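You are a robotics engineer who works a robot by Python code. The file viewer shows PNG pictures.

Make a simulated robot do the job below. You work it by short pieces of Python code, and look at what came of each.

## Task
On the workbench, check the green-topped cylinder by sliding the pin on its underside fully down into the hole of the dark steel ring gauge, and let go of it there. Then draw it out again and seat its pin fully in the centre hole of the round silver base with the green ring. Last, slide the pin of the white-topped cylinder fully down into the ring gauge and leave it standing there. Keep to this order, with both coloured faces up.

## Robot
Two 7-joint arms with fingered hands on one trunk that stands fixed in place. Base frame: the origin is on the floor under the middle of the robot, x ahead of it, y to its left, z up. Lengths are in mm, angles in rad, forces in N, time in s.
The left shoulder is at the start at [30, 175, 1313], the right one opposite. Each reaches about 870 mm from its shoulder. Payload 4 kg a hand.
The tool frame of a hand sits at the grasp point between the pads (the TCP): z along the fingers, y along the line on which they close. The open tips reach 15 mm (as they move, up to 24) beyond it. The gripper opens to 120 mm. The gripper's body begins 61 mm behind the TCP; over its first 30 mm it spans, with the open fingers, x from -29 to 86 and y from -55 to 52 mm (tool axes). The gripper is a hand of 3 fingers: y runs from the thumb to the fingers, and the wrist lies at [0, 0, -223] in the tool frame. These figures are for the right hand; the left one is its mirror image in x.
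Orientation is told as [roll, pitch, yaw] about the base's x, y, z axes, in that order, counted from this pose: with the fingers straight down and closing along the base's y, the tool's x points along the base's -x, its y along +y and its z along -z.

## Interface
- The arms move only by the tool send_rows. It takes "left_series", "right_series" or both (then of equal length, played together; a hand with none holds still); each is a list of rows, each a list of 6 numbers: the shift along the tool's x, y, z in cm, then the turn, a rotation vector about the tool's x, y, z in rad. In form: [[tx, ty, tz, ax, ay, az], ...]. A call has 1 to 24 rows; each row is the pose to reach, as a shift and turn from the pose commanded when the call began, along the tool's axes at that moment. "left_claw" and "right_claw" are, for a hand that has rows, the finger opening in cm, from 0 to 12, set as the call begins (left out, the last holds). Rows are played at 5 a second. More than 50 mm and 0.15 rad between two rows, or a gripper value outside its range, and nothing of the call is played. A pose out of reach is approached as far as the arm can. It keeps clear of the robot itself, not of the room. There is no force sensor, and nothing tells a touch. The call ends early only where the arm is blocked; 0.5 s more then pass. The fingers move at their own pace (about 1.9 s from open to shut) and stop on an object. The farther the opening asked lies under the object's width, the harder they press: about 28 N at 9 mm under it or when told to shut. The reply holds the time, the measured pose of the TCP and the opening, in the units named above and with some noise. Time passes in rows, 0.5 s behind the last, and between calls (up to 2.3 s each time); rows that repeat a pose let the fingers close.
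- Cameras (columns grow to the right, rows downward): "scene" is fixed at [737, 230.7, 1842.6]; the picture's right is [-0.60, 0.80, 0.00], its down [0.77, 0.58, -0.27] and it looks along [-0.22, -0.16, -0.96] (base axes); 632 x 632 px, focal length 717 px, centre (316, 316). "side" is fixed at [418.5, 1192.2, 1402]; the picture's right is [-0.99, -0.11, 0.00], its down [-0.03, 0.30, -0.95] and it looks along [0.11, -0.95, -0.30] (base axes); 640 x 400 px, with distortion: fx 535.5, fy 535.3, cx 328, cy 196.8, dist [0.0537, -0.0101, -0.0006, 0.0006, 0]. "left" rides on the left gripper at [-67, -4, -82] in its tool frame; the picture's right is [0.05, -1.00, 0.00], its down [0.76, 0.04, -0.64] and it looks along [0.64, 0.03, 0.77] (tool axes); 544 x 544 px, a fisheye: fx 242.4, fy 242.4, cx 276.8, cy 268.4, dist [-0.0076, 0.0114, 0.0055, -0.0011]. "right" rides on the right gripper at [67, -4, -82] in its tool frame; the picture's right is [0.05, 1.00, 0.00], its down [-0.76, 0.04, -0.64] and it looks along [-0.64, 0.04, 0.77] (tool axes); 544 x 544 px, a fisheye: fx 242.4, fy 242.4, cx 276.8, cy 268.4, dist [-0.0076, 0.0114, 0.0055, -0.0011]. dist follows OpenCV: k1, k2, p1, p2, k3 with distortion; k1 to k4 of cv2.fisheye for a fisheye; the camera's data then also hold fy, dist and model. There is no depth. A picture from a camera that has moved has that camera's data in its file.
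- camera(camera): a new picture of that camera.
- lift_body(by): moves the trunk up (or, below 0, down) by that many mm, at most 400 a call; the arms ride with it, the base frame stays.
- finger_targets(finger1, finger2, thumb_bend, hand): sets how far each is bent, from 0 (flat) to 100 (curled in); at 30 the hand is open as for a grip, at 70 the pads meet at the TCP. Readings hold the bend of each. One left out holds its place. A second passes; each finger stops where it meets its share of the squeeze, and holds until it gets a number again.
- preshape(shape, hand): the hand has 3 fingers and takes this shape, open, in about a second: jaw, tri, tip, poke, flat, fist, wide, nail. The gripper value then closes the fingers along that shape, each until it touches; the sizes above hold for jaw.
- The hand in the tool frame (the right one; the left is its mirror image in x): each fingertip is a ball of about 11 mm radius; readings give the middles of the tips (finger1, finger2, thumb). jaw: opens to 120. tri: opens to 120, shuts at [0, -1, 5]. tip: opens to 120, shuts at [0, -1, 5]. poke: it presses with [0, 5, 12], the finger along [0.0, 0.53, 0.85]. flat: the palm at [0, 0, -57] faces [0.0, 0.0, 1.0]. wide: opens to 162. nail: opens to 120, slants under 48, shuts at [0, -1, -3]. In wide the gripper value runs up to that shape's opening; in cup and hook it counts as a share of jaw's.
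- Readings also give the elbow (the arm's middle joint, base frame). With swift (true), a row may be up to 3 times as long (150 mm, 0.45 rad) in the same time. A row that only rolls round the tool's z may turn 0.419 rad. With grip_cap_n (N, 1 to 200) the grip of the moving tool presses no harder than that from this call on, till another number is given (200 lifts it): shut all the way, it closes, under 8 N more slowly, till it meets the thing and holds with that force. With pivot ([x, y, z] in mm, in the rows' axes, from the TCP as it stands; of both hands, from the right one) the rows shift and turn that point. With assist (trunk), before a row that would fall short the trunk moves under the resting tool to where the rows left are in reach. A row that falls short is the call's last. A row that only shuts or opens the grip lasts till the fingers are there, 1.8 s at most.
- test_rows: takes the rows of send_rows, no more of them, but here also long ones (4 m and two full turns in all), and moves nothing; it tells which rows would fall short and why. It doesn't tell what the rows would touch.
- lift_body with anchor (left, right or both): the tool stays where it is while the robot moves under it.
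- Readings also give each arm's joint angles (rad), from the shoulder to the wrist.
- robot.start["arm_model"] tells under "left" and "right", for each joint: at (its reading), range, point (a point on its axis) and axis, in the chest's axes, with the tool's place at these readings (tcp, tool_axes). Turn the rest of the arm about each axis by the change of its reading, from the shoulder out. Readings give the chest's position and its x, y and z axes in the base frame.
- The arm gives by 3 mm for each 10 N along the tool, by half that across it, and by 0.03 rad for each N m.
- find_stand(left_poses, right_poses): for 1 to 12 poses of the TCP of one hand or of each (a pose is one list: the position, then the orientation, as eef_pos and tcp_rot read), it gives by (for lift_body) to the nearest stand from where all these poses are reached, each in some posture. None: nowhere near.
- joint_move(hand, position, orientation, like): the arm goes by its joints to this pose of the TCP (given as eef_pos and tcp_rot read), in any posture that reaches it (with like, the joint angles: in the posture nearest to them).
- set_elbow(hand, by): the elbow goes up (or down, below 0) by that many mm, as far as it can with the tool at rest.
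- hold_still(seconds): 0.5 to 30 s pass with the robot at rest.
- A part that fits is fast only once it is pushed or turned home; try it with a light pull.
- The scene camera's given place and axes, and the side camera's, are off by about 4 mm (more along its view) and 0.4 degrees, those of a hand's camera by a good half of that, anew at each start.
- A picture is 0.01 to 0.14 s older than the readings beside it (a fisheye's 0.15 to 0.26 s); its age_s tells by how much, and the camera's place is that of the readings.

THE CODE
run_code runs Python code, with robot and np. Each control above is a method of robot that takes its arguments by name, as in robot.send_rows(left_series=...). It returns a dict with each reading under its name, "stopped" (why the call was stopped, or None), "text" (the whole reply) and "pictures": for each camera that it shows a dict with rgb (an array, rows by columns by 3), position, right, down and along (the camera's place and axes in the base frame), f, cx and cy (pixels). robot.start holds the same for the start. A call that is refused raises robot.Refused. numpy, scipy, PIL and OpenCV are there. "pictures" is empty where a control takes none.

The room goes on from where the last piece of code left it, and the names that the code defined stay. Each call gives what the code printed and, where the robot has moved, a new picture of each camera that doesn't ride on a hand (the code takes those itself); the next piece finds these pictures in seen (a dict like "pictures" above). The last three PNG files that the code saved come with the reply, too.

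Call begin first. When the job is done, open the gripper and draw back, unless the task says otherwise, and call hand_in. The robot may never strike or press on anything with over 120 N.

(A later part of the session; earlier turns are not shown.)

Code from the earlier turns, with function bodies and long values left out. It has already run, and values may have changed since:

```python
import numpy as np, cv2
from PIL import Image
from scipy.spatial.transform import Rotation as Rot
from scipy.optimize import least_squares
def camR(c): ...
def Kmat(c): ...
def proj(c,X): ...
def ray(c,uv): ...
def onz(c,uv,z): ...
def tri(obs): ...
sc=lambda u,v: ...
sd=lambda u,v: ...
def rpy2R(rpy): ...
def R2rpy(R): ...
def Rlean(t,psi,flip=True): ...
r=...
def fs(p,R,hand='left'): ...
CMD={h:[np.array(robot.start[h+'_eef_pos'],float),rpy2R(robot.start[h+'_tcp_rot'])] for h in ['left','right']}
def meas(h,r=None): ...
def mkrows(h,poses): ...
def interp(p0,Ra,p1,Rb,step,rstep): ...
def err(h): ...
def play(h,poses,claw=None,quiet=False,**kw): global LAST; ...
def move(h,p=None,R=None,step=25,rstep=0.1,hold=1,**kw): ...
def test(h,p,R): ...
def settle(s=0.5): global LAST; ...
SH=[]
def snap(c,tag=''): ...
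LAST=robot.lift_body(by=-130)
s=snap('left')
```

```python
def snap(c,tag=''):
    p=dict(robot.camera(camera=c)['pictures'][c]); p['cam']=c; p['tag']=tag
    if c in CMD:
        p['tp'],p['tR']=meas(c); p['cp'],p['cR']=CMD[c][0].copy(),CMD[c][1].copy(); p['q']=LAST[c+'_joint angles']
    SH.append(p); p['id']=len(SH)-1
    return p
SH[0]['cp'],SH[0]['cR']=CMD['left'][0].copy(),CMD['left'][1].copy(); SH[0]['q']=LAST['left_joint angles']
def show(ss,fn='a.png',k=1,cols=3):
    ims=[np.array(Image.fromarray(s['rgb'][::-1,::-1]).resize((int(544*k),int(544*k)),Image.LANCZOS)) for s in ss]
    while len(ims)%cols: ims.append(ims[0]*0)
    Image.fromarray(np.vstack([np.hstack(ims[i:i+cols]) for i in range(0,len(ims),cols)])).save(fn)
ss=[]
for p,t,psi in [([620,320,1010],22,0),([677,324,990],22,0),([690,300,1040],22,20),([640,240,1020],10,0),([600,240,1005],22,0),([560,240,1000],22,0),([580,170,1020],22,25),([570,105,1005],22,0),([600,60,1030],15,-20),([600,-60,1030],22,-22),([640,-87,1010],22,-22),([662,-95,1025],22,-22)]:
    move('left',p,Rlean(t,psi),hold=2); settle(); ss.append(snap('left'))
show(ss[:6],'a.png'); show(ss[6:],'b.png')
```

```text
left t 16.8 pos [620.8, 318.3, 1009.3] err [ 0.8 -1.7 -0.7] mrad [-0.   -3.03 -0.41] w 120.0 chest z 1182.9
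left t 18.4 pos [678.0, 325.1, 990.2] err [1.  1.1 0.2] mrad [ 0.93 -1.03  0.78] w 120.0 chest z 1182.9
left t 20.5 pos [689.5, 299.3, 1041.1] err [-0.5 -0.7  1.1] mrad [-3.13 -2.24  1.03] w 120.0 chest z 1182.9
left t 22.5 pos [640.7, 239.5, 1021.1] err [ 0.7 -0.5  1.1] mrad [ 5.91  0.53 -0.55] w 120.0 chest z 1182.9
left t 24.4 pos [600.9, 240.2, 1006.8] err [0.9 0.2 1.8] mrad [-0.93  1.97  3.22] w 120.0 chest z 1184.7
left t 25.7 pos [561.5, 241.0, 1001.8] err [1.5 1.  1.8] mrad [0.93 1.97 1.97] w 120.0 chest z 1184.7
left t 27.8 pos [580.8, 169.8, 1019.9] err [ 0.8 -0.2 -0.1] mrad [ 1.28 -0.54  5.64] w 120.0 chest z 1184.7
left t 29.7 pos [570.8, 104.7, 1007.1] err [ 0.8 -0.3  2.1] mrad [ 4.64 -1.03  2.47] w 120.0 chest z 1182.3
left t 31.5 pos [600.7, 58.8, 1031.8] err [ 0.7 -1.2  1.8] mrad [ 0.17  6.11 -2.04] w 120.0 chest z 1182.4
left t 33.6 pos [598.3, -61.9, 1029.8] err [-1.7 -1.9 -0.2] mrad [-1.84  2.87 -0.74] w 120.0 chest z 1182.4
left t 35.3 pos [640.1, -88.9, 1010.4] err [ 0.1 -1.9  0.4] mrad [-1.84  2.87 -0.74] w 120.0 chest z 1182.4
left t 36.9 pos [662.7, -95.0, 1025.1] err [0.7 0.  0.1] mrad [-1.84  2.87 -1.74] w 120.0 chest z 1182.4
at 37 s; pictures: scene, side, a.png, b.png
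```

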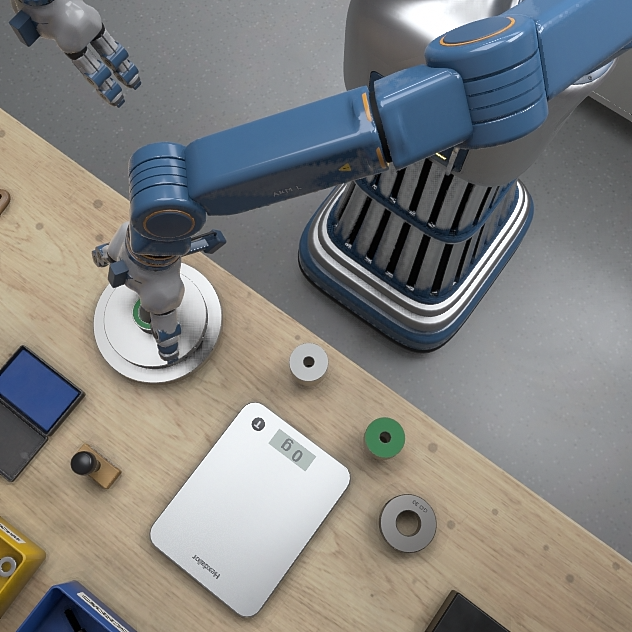

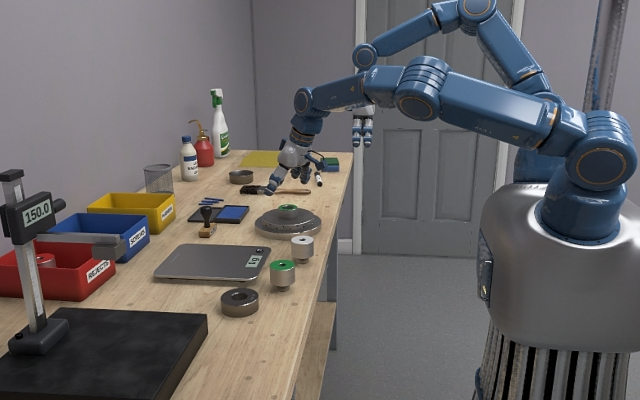

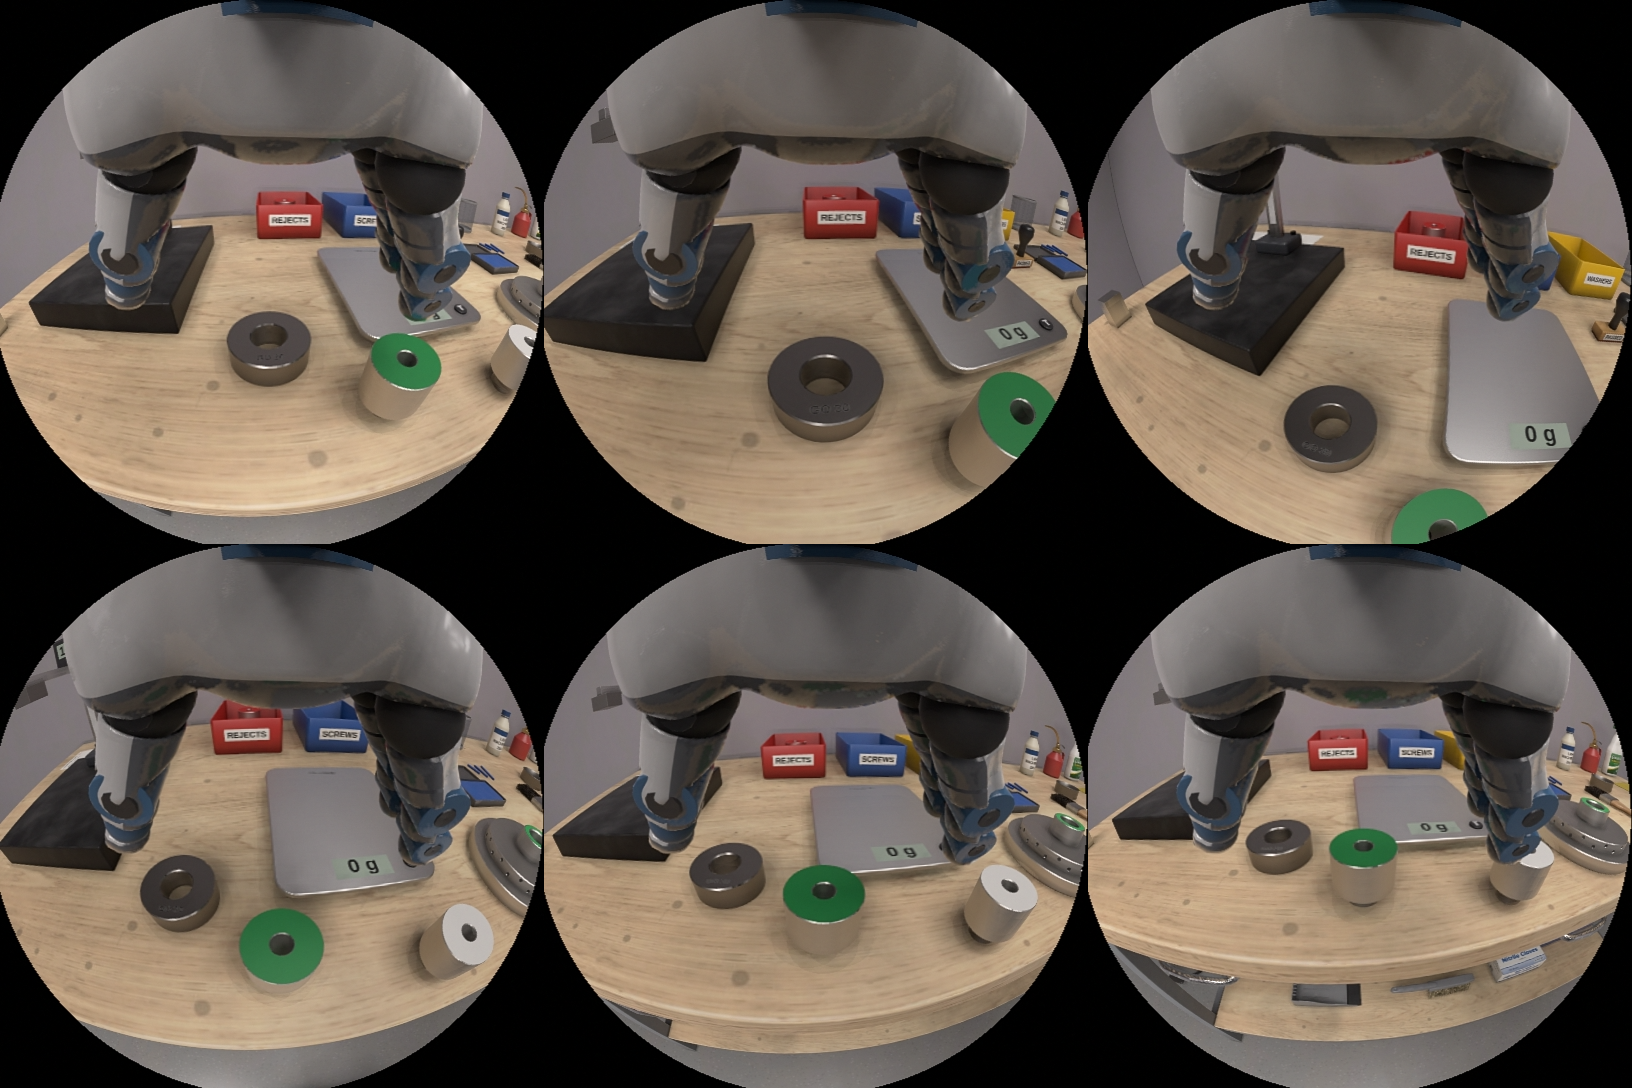

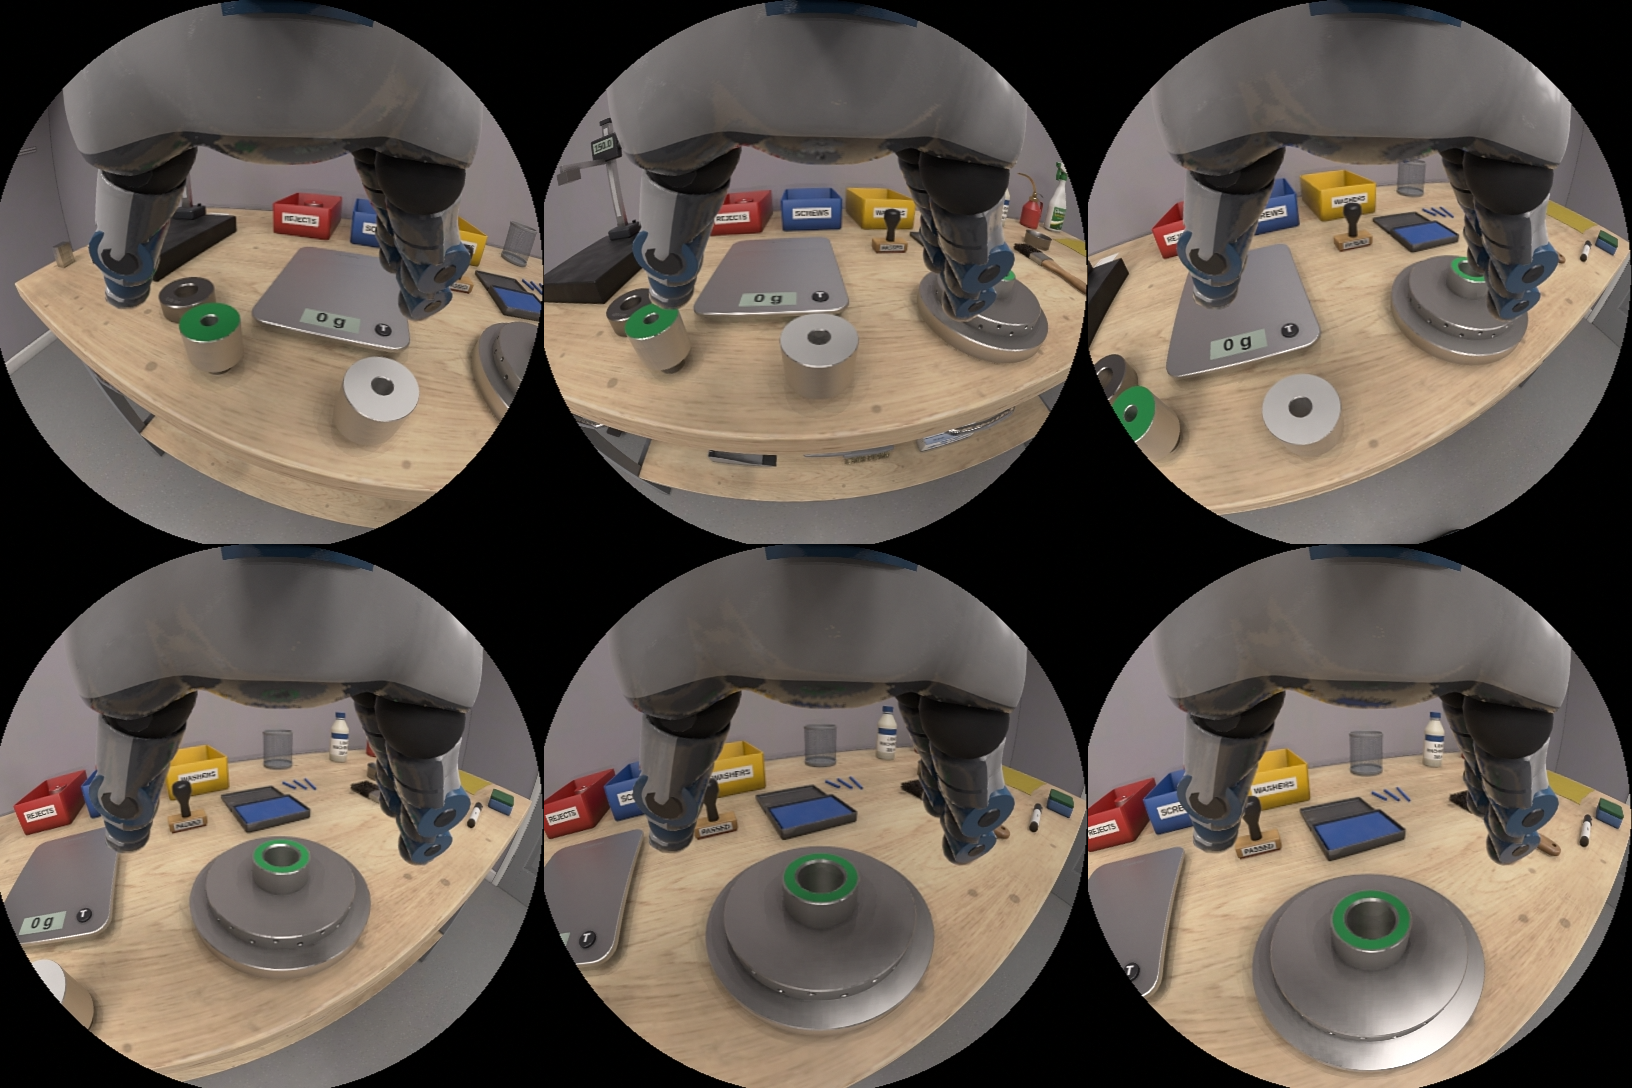

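```python
ss=[]
move('left',[580,-40,1040],Rlean(22,-10),hold=0)
move('left',[510,105,1020],Rlean(22,0),hold=0)
for p,t,psi in [([510,105,950],30,0),([520,240,950],30,0),([540,240,960],22,0)]:
    move('left',p,Rlean(t,psi),hold=2); settle(); ss.append(snap('left'))
show(ss,'a.png')
def zoom(s,X,half=60,k=8):
    u,v=proj(s,X)[0]; u=int(round(u)); v=int(round(v))
    im=Image.fromarray(s['rgb']).crop((u-half,v-half,u+half,v+half)).resize((2*half*k,2*half*k),Image.BICUBIC)
    return np.array(im)[::-1,::-1] if s.get('model')=='fisheye' else np.array(im)
Image.fromarray(np.hstack([zoom(ss[0],[592,105,930],55,7),zoom(ss[1],[611,240,930],55,7)])).save('b.png')
Image.fromarray(np.hstack([zoom(SH[2],[677,324,920],64,6),zoom(SH[11],[662,-95,955],64,6)])).save('c.png')
```

```text
left t 38.7 pos [580.2, -40.4, 1039.1] err [ 0.2 -0.4 -0.9] mrad [-3.26 -2.51  2.81] w 120.0 chest z 1182.6
left t 40.5 pos [511.8, 105.5, 1021.3] err [1.8 0.5 1.3] mrad [ 2.79  3.97 -0.47] w 120.0 chest z 1182.5
left t 41.6 pos [509.1, 104.6, 951.5] err [-0.9 -0.4  1.5] mrad [-1.73  0.6  -0.59] w 120.0 chest z 1182.5
left t 43.9 pos [521.5, 240.0, 950.5] err [1.5 0.  0.5] mrad [-0.87 -0.4  -0.09] w 120.0 chest z 1182.5
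left t 45.9 pos [540.7, 239.4, 959.8] err [ 0.7 -0.6 -0.2] mrad [-1.86  2.97  2.85] w 120.0 chest z 1182.0
at 46 s; pictures: scene, side, a.png, b.png, c.png
```

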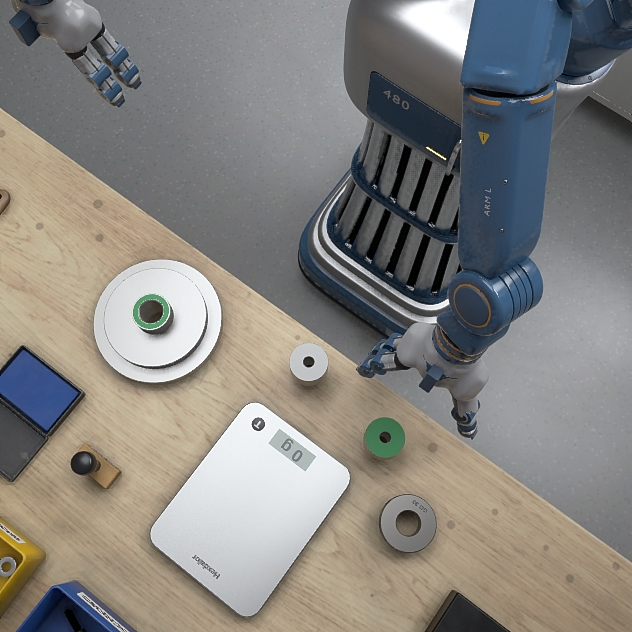

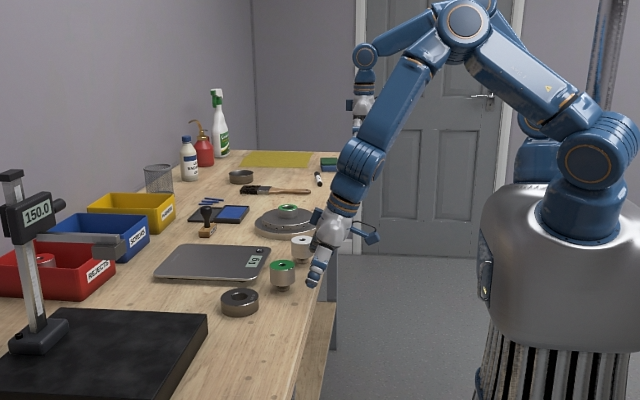

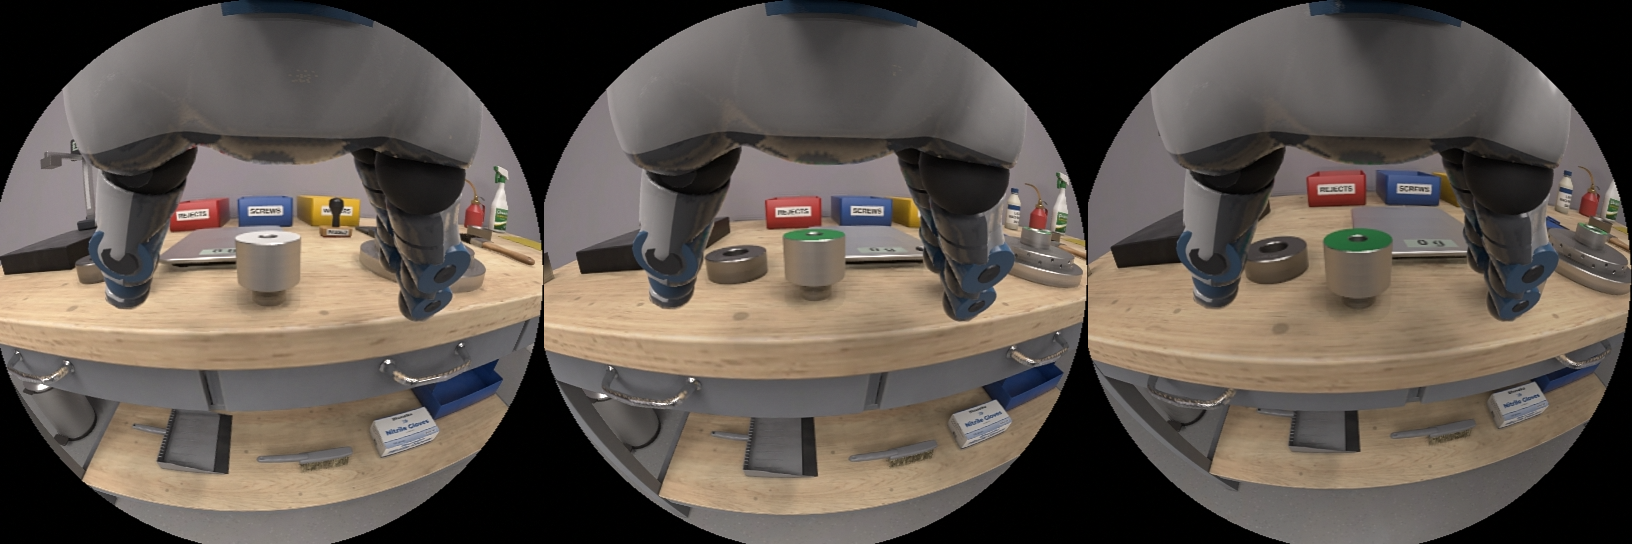

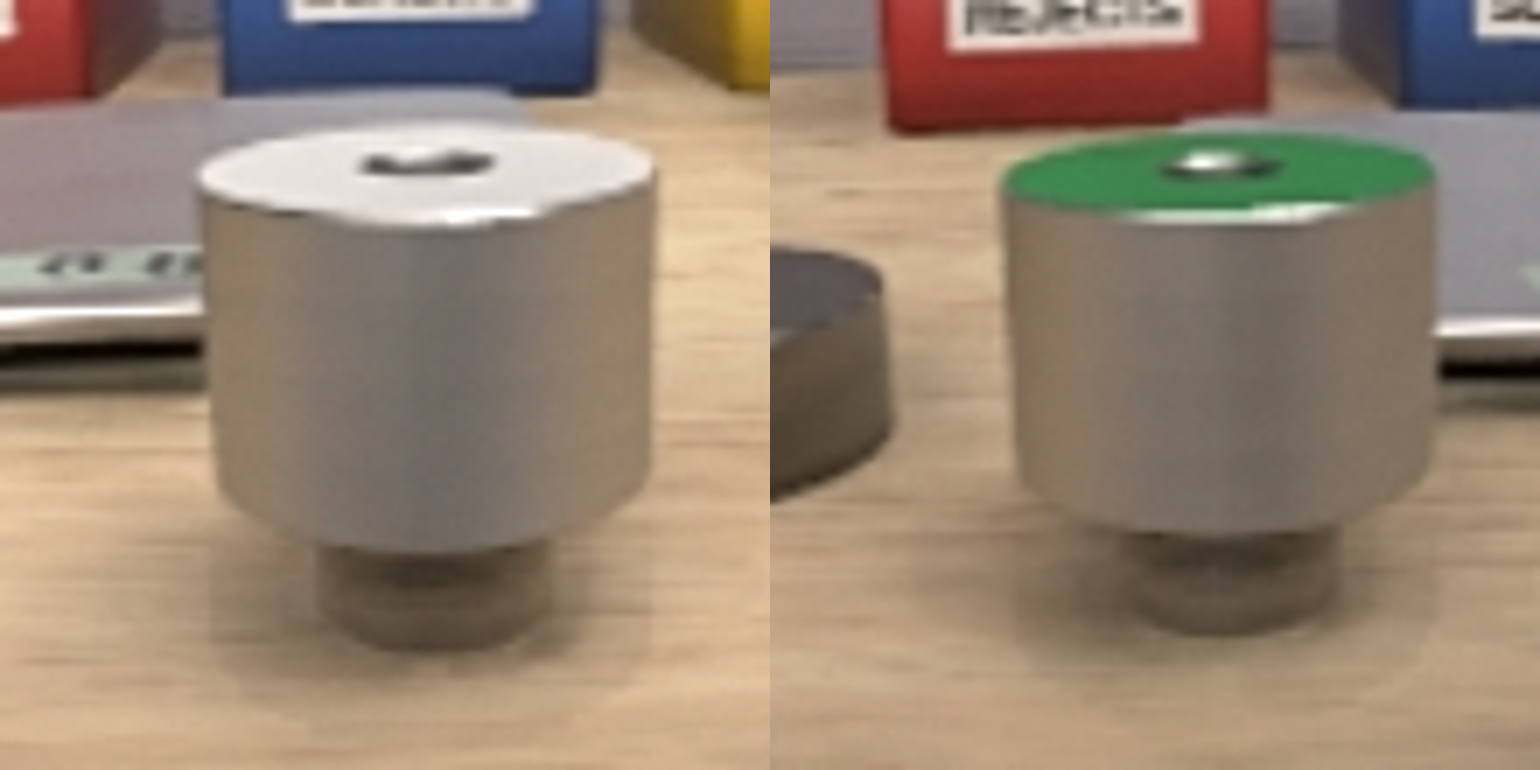

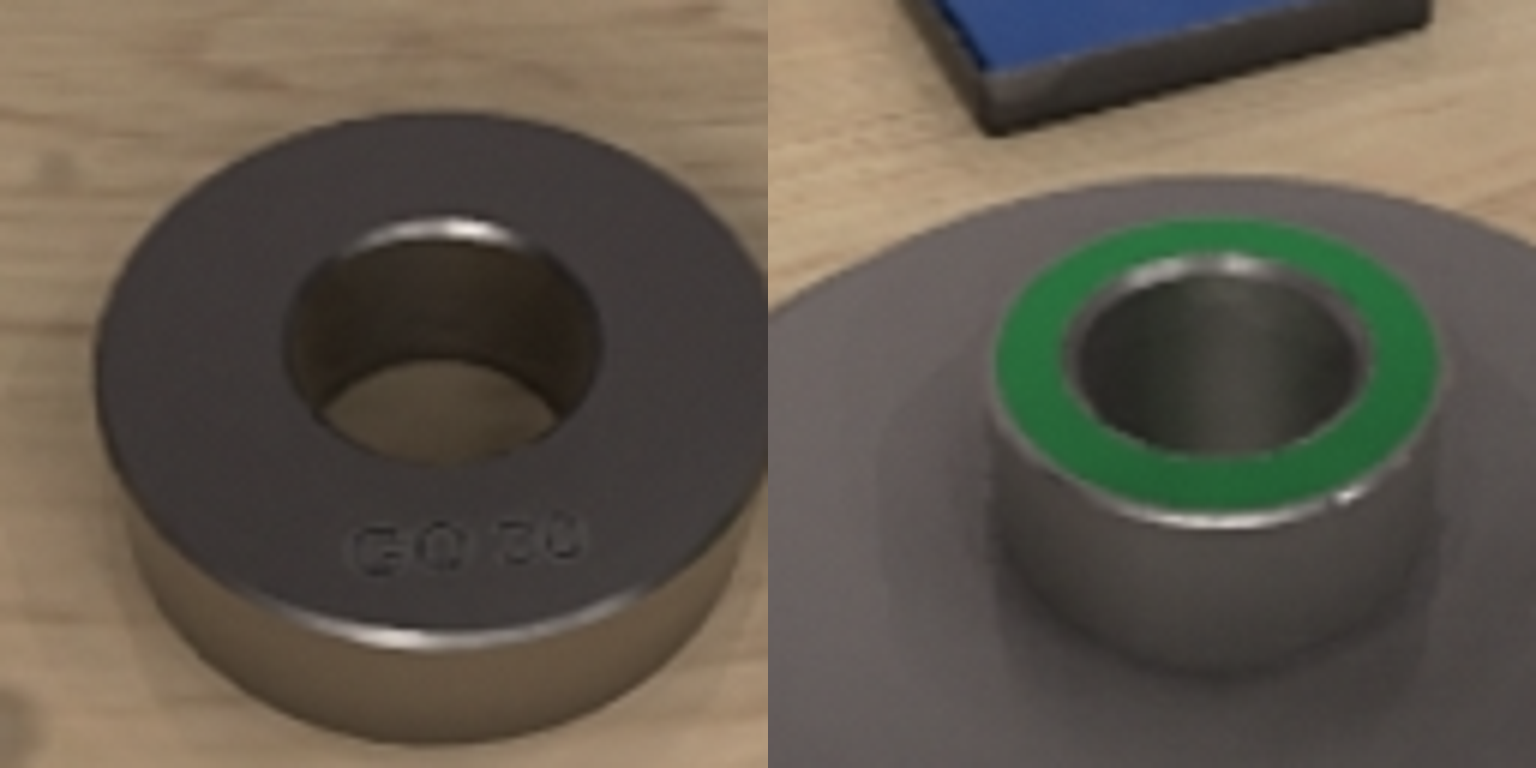

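```python
import time
t0=time.time()
# mask of the hand (static in image)
st=np.stack([s['rgb'].astype(float) for s in SH if s['cam']=='left'])
def handmask(cam='left'):
    m=np.zeros((544,544),np.uint8)
    pts=np.array([(50,0),(60,140),(85,175),(85,270),(103,312),(152,312),(168,262),(200,175),(280,172),(345,172),(378,285),(398,325),(440,322),(475,285),(475,180),(490,140),(490,0)])
    cv2.fillPoly(m,[pts],255); m=m[::-1,::-1].copy()
    yy,xx=np.mgrid[:544,:544]
    ok=(np.hypot(xx-272,yy-272)<262)&(m==0)
    return ok
OK=handmask()
sift=cv2.SIFT_create(contrastThreshold=0.008,edgeThreshold=8)
def feats(s):
    g=cv2.cvtColor(s['rgb'],cv2.COLOR_RGB2GRAY)
    kp,de=sift.detectAndCompute(g,OK.astype(np.uint8)*255)
    s['kp']=np.array([k.pt for k in kp])-0.25; s['de']=de; s['ks']=np.array([k.size for k in kp])
for s in SH: feats(s)
print([len(s['kp']) for s in SH])
# nominal hand-eye
for s in SH[:3]:
    print(s['tR'].T@(s['position']-s['tp']), (camR(s)@s['tR']).round(4).tolist())
def planeimg(s,z,x0=540,x1=860,y0=-220,y1=480,res=1.0):
    xs=np.arange(x1,x0,-res); ys=np.arange(y1,y0,-res)
    X=np.stack([*np.meshgrid(xs,ys,indexing='ij'),np.full((len(xs),len(ys)),z)],-1)
    uv=proj(s,X.reshape(-1,3)).reshape(len(xs),len(ys),2).astype(np.float32)
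    im=cv2.remap(s['rgb'],uv[...,0],uv[...,1],cv2.INTER_CUBIC)
    return im
Image.fromarray(np.vstack([np.hstack([planeimg(SH[i],902),planeimg(SH[j],902)]) for i,j in [(1,2),(4,5),(9,10)]])).save('a.png')
print(time.time()-t0)
```

```text
[1016, 1015, 873, 972, 1088, 1005, 1072, 939, 1051, 1037, 1049, 1062, 1153, 1004, 924, 893]
[-67.75  -2.26 -82.58] [[0.0522, -0.9986, -0.0011], [0.766, 0.0407, -0.6415], [0.6407, 0.0326, 0.7671]]
[-66.42  -5.03 -84.51] [[0.0547, -0.9985, -0.0001], [0.7649, 0.042, -0.6428], [0.6419, 0.035, 0.766]]
[-66.5   -3.36 -83.91] [[0.0555, -0.9985, -0.0007], [0.7658, 0.043, -0.6416], [0.6407, 0.0351, 0.767]]
2.1404991149902344
at 46 s; pictures: a.png
```

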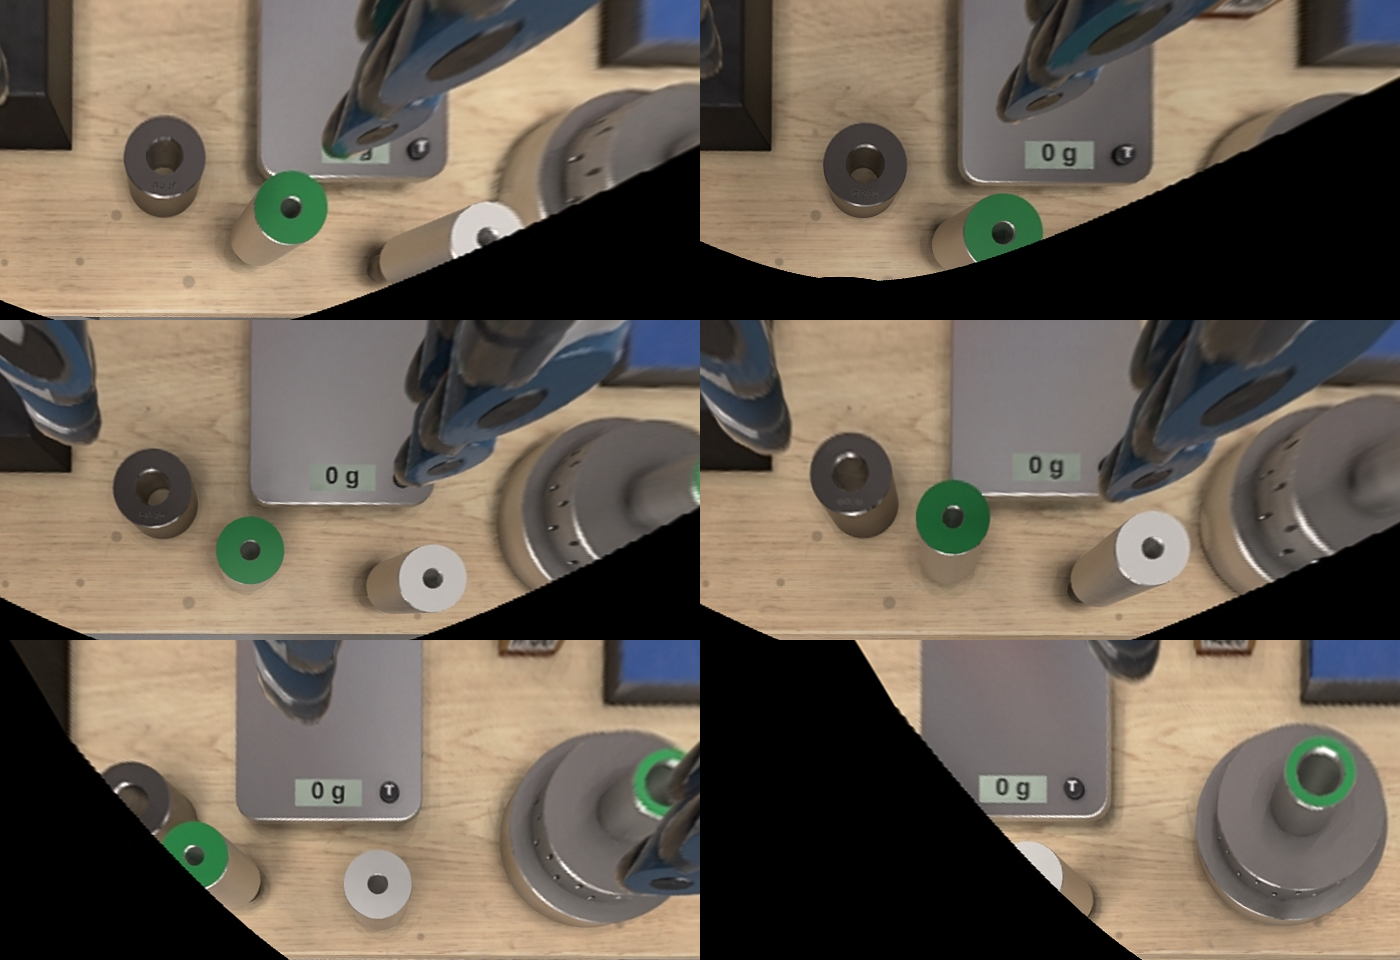

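```python
from scipy.sparse import lil_matrix
for s in SH:
    print(s['id'],s['tR'].T@(s['position']-s['tp']), s['cR'].T@(s['position']-s['cp']))
def matchpair(a,b,gate=0.02):
    bf=cv2.BFMatcher(); ms=bf.knnMatch(a['de'],b['de'],k=2)
    out=[]
    ra=ray(a,a['kp']); rb=ray(b,b['kp']); bl=b['position']-a['position']; bl/=np.linalg.norm(bl)
    for m,n in ms:
        if m.distance<0.8*n.distance and a['ks'][m.queryIdx]<12:
            d1,d2=ra[m.queryIdx],rb[m.trainIdx]
            nn=np.cross(bl,d1); nn/=np.linalg.norm(nn)
            if abs(nn@d2)<gate: out.append((m.queryIdx,m.trainIdx))
    return out
def tracks(S):
    par={}
    def f(x):
        while par.setdefault(x,x)!=x: x=par[x]
        return x
    for i in range(len(S)):
        for j in range(i+1,len(S)):
            for p,q in matchpair(S[i],S[j]):
                par[f((i,tuple(S[i]['kp'][p])))]=f((j,tuple(S[j]['kp'][q])))
    G={}
    for x in list(par): G.setdefault(f(x),[]).append(x)
    T=[]
    for g in G.values():
        ids=[i for i,_ in g]
        if len(g)>=3 and len(set(ids))==len(ids):
            X,res=tri([(S[i],np.array(uv)) for i,uv in g])
            if np.abs(res).max()<5 and all(30<np.linalg.norm(X-S[i]['position'])<1500 for i in ids): T.append((X,g))
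    return T
S=[s for s in SH if s['cam']=='left']
T=tracks(S); print(len(T),np.bincount([i for X,g in T for i,_ in g]))
Xs=np.array([X for X,g in T]); print(np.histogram(Xs[:,2],bins=np.arange(890,930,2)))
```

```text
0 [-67.75  -2.26 -82.58] [-67.03  -2.9  -82.63]
1 [-66.42  -5.03 -84.51] [-66.04  -3.1  -83.2 ]
2 [-66.5   -3.36 -83.91] [-65.56  -4.7  -83.33]
3 [-66.14  -2.96 -82.6 ] [-66.41  -2.76 -83.78]
4 [-67.29  -3.93 -83.29] [-66.27  -3.2  -84.29]
5 [-67.69  -4.17 -83.13] [-65.93  -4.4  -84.55]
6 [-67.41  -2.05 -82.47] [-65.09  -2.9  -83.68]
7 [-66.73  -3.37 -82.93] [-66.23  -2.44 -82.52]
8 [-65.09  -3.2  -82.47] [-63.48  -2.5  -84.21]
9 [-66.4   -2.44 -84.03] [-64.68  -1.86 -85.66]
10 [-66.33  -4.18 -83.56] [-66.89  -1.94 -83.86]
11 [-67.22  -5.78 -82.2 ] [-66.25  -4.17 -82.09]
12 [-66.65  -4.7  -82.29] [-65.97  -5.14 -82.09]
13 [-66.82  -2.86 -82.39] [-66.42  -2.8  -83.96]
14 [-65.85  -2.49 -82.99] [-64.53  -2.6  -82.63]
15 [-66.76  -3.37 -82.87] [-65.99  -2.4  -82.53]
716 [272 199  99 125 197 235 283 158 186 124 169 171 156 111 132 184]
(array([  0,   2,   0,  10,  69, 226,  94,  38,  10,   7,   7,   7,   7,   7,   8,   4,   5,   1,   3]), array([890, 892, 894, 896, 898, 900, 902, 904, 906, 908, 910, 912, 914, 916, 918, 920, 922, 924, 926, 928]))
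at 46 s; pictures: none, as the robot has not moved
```

```python
FK=dict(f=242.4,fy=242.4,cx=276.8,cy=268.4,dist=np.array([-0.0076,0.0114,0.0055,-0.0011]))
def projY(Y,K=FK):
    r=np.hypot(Y[:,0],Y[:,1]); th=np.arctan2(r,Y[:,2]); k=K['dist']
    td=th*(1+k[0]*th**2+k[1]*th**4+k[2]*th**6+k[3]*th**8); s=td/np.maximum(r,1e-9)
    return np.c_[K['cx']+K['f']*Y[:,0]*s,K['cy']+K['fy']*Y[:,1]*s]
HE_t0=np.mean([s['tR'].T@(s['position']-s['tp']) for s in S],0)
HE_R0=Rot.from_matrix(np.array([camR(s)@s['tR'] for s in S])).mean().as_matrix()  # tool->cam
def BA(S,T,src,sp=0.8,sr=0.003,it=12):
    n=len(S); m=len(T)
    ci=np.array([i for X,g in T for i,_ in g]); pi=np.array([k for k,(X,g) in enumerate(T) for _ in g]); uv=np.array([u for X,g in T for _,u in g])
    C0=np.array([s['position'] for s in S]); RC0=np.array([camR(s) for s in S]); X0=np.array([X for X,g in T])
    if src=='cam': tp=np.array([s['position']-(camR(s).T@HE_R0)@HE_t0 for s in S]); tR=np.array([camR(s).T@HE_R0 for s in S])
    else: tp=np.array([s[src+'p'] for s in S]); tR=np.array([s[src+'R'] for s in S])
    def unpack(x):
        he=x[:6]; c=x[6:6+6*n].reshape(n,6); X=X0+x[6+6*n:].reshape(m,3)
        return HE_t0+he[:3],Rot.from_rotvec(he[3:]/100).as_matrix()@HE_R0,C0+c[:,:3],Rot.from_rotvec(c[:,3:]/100).as_matrix()@RC0,X
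    def parts(x):
        ht,hR,C,RC,X=unpack(x)
        e=projY(np.einsum('nij,nj->ni',RC[ci],X[pi]-C[ci]))-uv
        tRe=np.transpose(RC,(0,2,1))@hR; tpe=C-tRe@ht
        return e,tpe-tp,Rot.from_matrix(tRe@np.transpose(tR,(0,2,1))).as_rotvec()
    w=np.ones(len(ci))
    def res(x):
        e,dp,dr=parts(x)
        return np.r_[(e*w[:,None]/0.3).ravel(),(dp/sp).ravel(),(dr/sr).ravel(),x[:3]/2.5,x[3:6]/0.45]
    N=6+6*n+3*m; x=np.zeros(N)
    import scipy.sparse as sp_, scipy.sparse.linalg as spl
    no=len(ci)
    for k in range(it):
        e=np.linalg.norm(parts(x)[0],axis=1); c=max(0.4,3*0.6**k); w=1/np.sqrt(1+(e/c)**2)
        r0=res(x); rows=[];cols=[];vals=[]
        for j in range(6+6*n):
            d=np.zeros(N); d[j]=1e-4; J=(res(x+d)-r0)/1e-4; nz=np.nonzero(J)[0]; rows+= [nz]; cols+=[np.full(len(nz),j)]; vals+=[J[nz]]
        for a in range(3):
            d=np.zeros(N); d[6+6*n+a::3]=1e-3; J=((res(x+d)-r0)/1e-3)[:2*no]
            rows+=[np.arange(2*no)]; cols+=[6+6*n+3*np.repeat(pi,2)+a]; vals+=[J]
        J=sp_.csr_matrix((np.concatenate(vals),(np.concatenate(rows),np.concatenate(cols))),shape=(len(r0),N))
        x-=spl.spsolve((J.T@J+1e-4*sp_.eye(N)).tocsc(),J.T@r0)
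    e,dp,dr=parts(x)
    return unpack(x),e,dp,dr,x,(ci,pi)
out={}
for src in ['c','t','cam']:
    t0=time.time(); o=BA(S,T,src); out[src]=o
    print(src,'med px',np.median(np.linalg.norm(o[1],axis=1)),'dp sd',o[2].std(0),'dr sd',o[3].std(0)*1000,'he',o[0][0],o[4][3:6]*10,time.time()-t0)
    X=o[0][4]; k=(abs(X[:,2]-901)<2)&(X[:,0]>560)&(X[:,0]<900); print(' bench',np.median(X[k,2]),np.linalg.lstsq(np.c_[X[k,:2]-[650,150],np.ones(k.sum())],X[k,2],rcond=None)[0]*[1000,1000,1])
print(np.c_[out['c'][2],out['c'][3]*1000,out['t'][2],out['t'][3]*1000])
```

```text
c med px 0.16655596401377964 dp sd [0.68 0.76 0.72] dr sd [1.98 2.08 1.73] he [-66.42  -5.53 -84.03] [-0.73 -2.26  4.85] 1.225111722946167
 bench 901.7148639699063 [  0.14  -0.57 901.67]
t med px 0.16593403642751162 dp sd [0.43 0.53 0.47] dr sd [0.89 0.92 0.87] he [-66.65  -5.52 -84.3 ] [-1.32 -0.17  1.6 ] 1.1454784870147705
 bench 902.1351428205903 [ -1.52   0.66 901.92]
cam med px 0.16660057877220677 dp sd [0.63 0.59 0.49] dr sd [0.65 1.49 0.81] he [-65.9   -6.57 -84.75] [-0.7  -4.18  2.52] 1.134326457977295
 bench 902.4556291448675 [ -2.24   0.69 902.31]
[[-0.06  0.38 -1.13  1.3  -3.19  0.03  0.02 -0.23 -0.8   0.62  0.28  0.94]
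 [-0.35 -0.28 -0.61  0.99 -2.23 -0.1  -0.31  1.42  0.98 -1.3   0.9   0.23]
 [-0.05  0.73 -0.69  0.79 -1.88 -0.51 -0.11 -0.85 -0.01  0.4   0.   -0.39]
 [-1.14 -0.09  0.05 -1.82 -1.37  0.76  0.34  0.15 -0.25  0.98  0.08  0.29]
 [ 0.44 -0.23  1.03  4.62  1.57 -1.28  0.51 -0.34  0.63 -1.11  1.29 -1.73]
 [ 0.27  0.82  0.78 -0.66  1.51  1.34  0.07  0.36 -0.26 -0.38  0.03  0.68]
 [ 0.13  0.97  0.38 -0.32  1.3   1.9  -0.75 -0.16 -0.64 -0.04 -0.15 -0.81]
 [-0.24 -0.21 -0.18  0.17 -1.56  2.91 -0.8  -0.06  0.56  0.76  0.77  0.91]
 [ 0.76  0.61  1.28  4.47 -2.5   2.83  0.15  0.58 -0.33  1.08 -1.02  1.59]
 [ 0.91 -0.65  1.21  1.26  5.42  0.19  0.62 -0.37  0.21  1.37  2.7   0.89]
 [-1.92 -1.42 -0.49 -1.78  0.57 -2.22 -0.29 -0.52  0.12 -0.84 -0.79 -1.1 ]
 [-0.02 -0.15 -0.42 -1.42  0.48 -1.75 -0.04  0.58 -0.16 -0.54 -0.82 -0.67]
 [ 0.11  1.27 -0.47 -1.05  0.89 -1.9  -0.32  0.03 -0.   -0.29 -0.31  0.13]
 [ 0.19 -0.03  0.19 -1.79  0.85 -2.03  0.66 -0.08 -0.55 -1.89 -0.37 -0.82]
 [ 0.43 -0.25 -0.22 -1.35 -0.09 -1.91 -0.22  0.11  0.19  0.15 -0.07  0.28]
 [ 0.54 -1.48 -0.71 -1.23  1.57  2.    0.47 -0.62  0.3   0.02 -0.86 -0.35]]
at 46 s; pictures: none, as the robot has not moved
```

```python
from scipy.ndimage import map_coordinates, gaussian_filter1d
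o=BA(S,T,'t',sp=0.5,sr=0.001)
HE_t,HE_R,Cc,RCc,XM=o[0]; print(HE_t,o[4][3:6]*10,o[2].std(0),o[3].std(0)*1000)
k=(abs(XM[:,2]-902)<2)&(XM[:,0]>560)&(XM[:,0]<900); print(' bench',np.linalg.lstsq(np.c_[XM[k,:2]-[650,150],np.ones(k.sum())],XM[k,2],rcond=None)[0]*[1000,1000,1])
def setpose(s,C,RC):
    s['position']=np.array(C); s['right'],s['down'],s['along']=RC
for s,C,RC in zip(S,Cc,RCc): setpose(s,C,RC)
def basis(n):
    n=np.array(n,float); n/=np.linalg.norm(n); a=np.cross([0,1,0],n); a/=np.linalg.norm(a); return a,np.cross(n,a),n
def circ(c,r,ang,n=(0,0,1)):
    a,b,_=basis(n); return np.array(c)+r*(np.outer(np.cos(ang),a)+np.outer(np.sin(ang),b))
def featimg(s,kind):
    im=s['rgb'].astype(float)
    if kind=='green': return im[...,1]-0.5*(im[...,0]+im[...,2])
    if kind=='gray': return im.mean(2)
    if kind=='blue': return im[...,2]
    if kind=='red': return im[...,0]
    if kind=='rb': return im[...,0]-im[...,2]
def edges(s,Pf,Pout,kind,sign,w=3,thr=3,mask=True):
    # Pf model points, Pout the same shifted outward; sign: +1 if feature grows outward
    u=proj(s,Pf); tg=np.gradient(u,axis=0); nn=np.c_[tg[:,1],-tg[:,0]]; nn/=np.linalg.norm(nn,axis=1)[:,None]+1e-12
    nn*=np.sign(((proj(s,Pout)-u)*nn).sum(1))[:,None]
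    ts=np.arange(-w-1,w+1.01,0.125); F=featimg(s,kind)
    pts=u[:,None]+ts[None,:,None]*nn[:,None]
    pr=map_coordinates(F,[pts[...,1],pts[...,0]],order=3,mode='nearest')
    g=gaussian_filter1d(pr,4,axis=1,order=1,mode='nearest')*8
    g=np.abs(g) if sign==0 else g*sign
    k=g[:,8:-8].argmax(1)+8; gm=g[np.arange(len(k)),k]
    e=u+ts[k][:,None]*nn
    ok=(gm>thr)&(k>8)&(k<len(ts)-9)
    H,W=F.shape
    ok&=(e[:,0]>2)&(e[:,0]<W-3)&(e[:,1]>2)&(e[:,1]<H-3)
    if mask is True and s['cam']=='left': mask=OK
    if isinstance(mask,np.ndarray): ok&=mask[np.clip(e[:,1].astype(int),0,H-1),np.clip(e[:,0].astype(int),0,W-1)]
    return e,nn,ok
ANG=np.linspace(0,2*np.pi,120,endpoint=False)
def fitcircle(views,c,r,kind,sign,arc=None,ws=(5,3,2),thr=3,verbose=True):
    x=np.r_[c,r].astype(float)
    for w in ws:
        D=[]
        for s in views:
            e,nn,ok=edges(s,circ(x[:3],x[3],ANG),circ(x[:3],x[3]+.5,ANG),kind,sign,w,thr)
            if arc:
                d=s['position']-x[:3]; da=np.abs((ANG-np.arctan2(d[1],d[0])+np.pi)%(2*np.pi)-np.pi); ok&=(da>=np.radians(arc[0]))&(da<=np.radians(arc[1]))
            D.append((s,e[ok],nn[ok],ANG[ok]))
        f=lambda x:np.concatenate([((proj(s,circ(x[:3],x[3],a))-e)*nn).sum(1) for s,e,nn,a in D if len(a)])
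        o=least_squares(f,x,loss='cauchy',f_scale=0.3); x=o.x
    if verbose: print(x,'n',[len(d[3]) for d in D],'med',np.median(abs(o.fun)))
    return x
print('green'); Gt=fitcircle([SH[i] for i in [0,1,4,5,6,7,15]],[611,240,956],24.5,'green',-1)
print('green in'); Gi=fitcircle([SH[i] for i in [0,1,4,5,6,7]],Gt[:3],7,'green',1,ws=(3,2,2))
print('white'); Wt=fitcircle([SH[i] for i in [0,4,5,7,8,9]],[592,105,956],24.5,'blue',-1)
print('ring out'); Bo=fitcircle([SH[i] for i in [9,10,11,12]],[662,-95,958],22,'green',-1,ws=(6,4,2,2))
print('ring in'); Bi=fitcircle([SH[i] for i in [9,10,11,12]],Bo[:3],16,'green',1)
print('gauge far'); Qo=fitcircle([SH[i] for i in [0,1,2,3,4,5,6]],[677,324,925],35,'red',1,arc=(90,180),ws=(6,4,2,2))
```

```text
[-66.49  -5.75 -84.64] [-1.   -0.57  1.55] [0.38 0.53 0.45] [0.7  0.64 0.77]
 bench [ -0.14   1.04 902.41]
green
[611.49 235.28 955.84  24.42] n [120, 120, 120, 120, 120, 120, 120] med 0.12475602591529929
green in
[611.45 235.3  956.08   7.55] n [120, 120, 120, 120, 120, 120] med 0.12455665475786698
white
[591.25 102.34 955.83  24.61] n [120, 120, 120, 120, 120, 120] med 0.12719208109281935
ring out
[ 660.21 -101.63  960.4    23.47] n [37, 120, 120, 120] med 0.12086627246749312
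ring in
[ 660.19 -101.63  960.44   16.84] n [23, 120, 120, 120] med 0.12306806462786908
gauge far
[676.58 319.02 927.07  34.57] n [60, 60, 60, 60, 60, 60, 60] med 0.12442488079531072
at 46 s; pictures: none, as the robot has not moved
```

```python
def overlay(s,X,curves,half=60,k=8,gain=1.0):
    u,v=proj(s,X)[0]; u=int(round(u)); v=int(round(v))
    im=np.array(Image.fromarray(s['rgb']).crop((u-half,v-half,u+half,v+half)).resize((2*half*k,2*half*k),Image.BICUBIC))
    im=np.clip(im*float(gain),0,255).astype(np.uint8)
    for Pts,col in curves:
        q=(proj(s,Pts)-[u-half,v-half]+.5)*k-.5
        for a in q: cv2.circle(im,(int(round(a[0]*4)),int(round(a[1]*4))),4,col,-1,cv2.LINE_AA,2)
    return im[::-1,::-1] if s['cam'] in('left',) else im
A60=np.linspace(0,2*np.pi,60,endpoint=False)
def sil(s,c,r,z0,z1,n=(0,0,1),N=20):
    a,b,n=basis(n); d=s['position']-np.array(c); ph=np.arctan2(d@b,d@a); D=np.hypot(d@a,d@b); al=np.arccos(r/D)
    return [np.array(c)+r*(np.cos(ph+sg*al)*a+np.sin(ph+sg*al)*b)+np.outer(np.linspace(z0,z1,N),n) for sg in(1,-1)]
for s,c in [(SH[13],Wt),(SH[14],Gt),(SH[15],Gt)]:
    for nm,r,z0,z1 in [('body',25,-30,-4),('pin',14.3,-49,-43)]:
        rr=[]
        for L,Lo in zip(sil(s,c[:3],r,z0,z1),sil(s,c[:3],r+1,z0,z1)):
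            e,nn,ok=edges(s,L,Lo,'red',1,3,1); sc_=np.linalg.norm(proj(s,Lo)-proj(s,L),axis=1)
            rr.append(r+np.median((((e-proj(s,L))*nn).sum(1)/sc_)[ok]))
        print(s['id'],nm,np.round(rr,2))
def cylcurves(c,n=(0,0,1),hb=36,ht=53.5):
    n=np.array(n)/np.linalg.norm(n); c=np.array(c)
    return [(circ(c,24.5,A60,n),(255,0,0)),(circ(c-hb*n,25,A60,n),(0,255,255)),(circ(c-ht*n,14.3,A60,n),(255,255,0))]
Image.fromarray(np.hstack([overlay(SH[13],Wt[:3]-[0,0,27],cylcurves(Wt[:3]),50,8,1.2),overlay(SH[15],Gt[:3]-[0,0,27],cylcurves(Gt[:3]),50,8,1.2)])).save('a.png')
Q=np.r_[Qo[:2],927.2]
gc=lambda Q:[(circ(Q,34.5,A60),(255,0,0)),(circ(Q,16,A60),(0,255,255)),(circ(Q-[0,0,25],15,A60),(255,255,0)),(circ(Q-[0,0,25],35,A60),(255,255,0))]
Image.fromarray(np.hstack([overlay(SH[2],Q-[0,0,5],gc(Q),66,6,1.6),overlay(SH[3],Q-[0,0,5],gc(Q),66,6,1.6)])).save('b.png')
B=Bo[:3].copy()
Image.fromarray(np.hstack([overlay(SH[i],B,[(circ(B,23.5,A60),(255,0,0)),(circ(B-[0,0,1.5],15,A60),(255,255,0))],50,8,1.4) for i in (11,12)])).save('c.png')
```

```text
13 body [25.29 24.51]
13 pin [13.89 13.38]
14 body [25.1 24.6]
14 pin [14.25 12.8 ]
15 body [25.   24.96]
15 pin [15.44 13.  ]
at 46 s; pictures: a.png, b.png, c.png
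```

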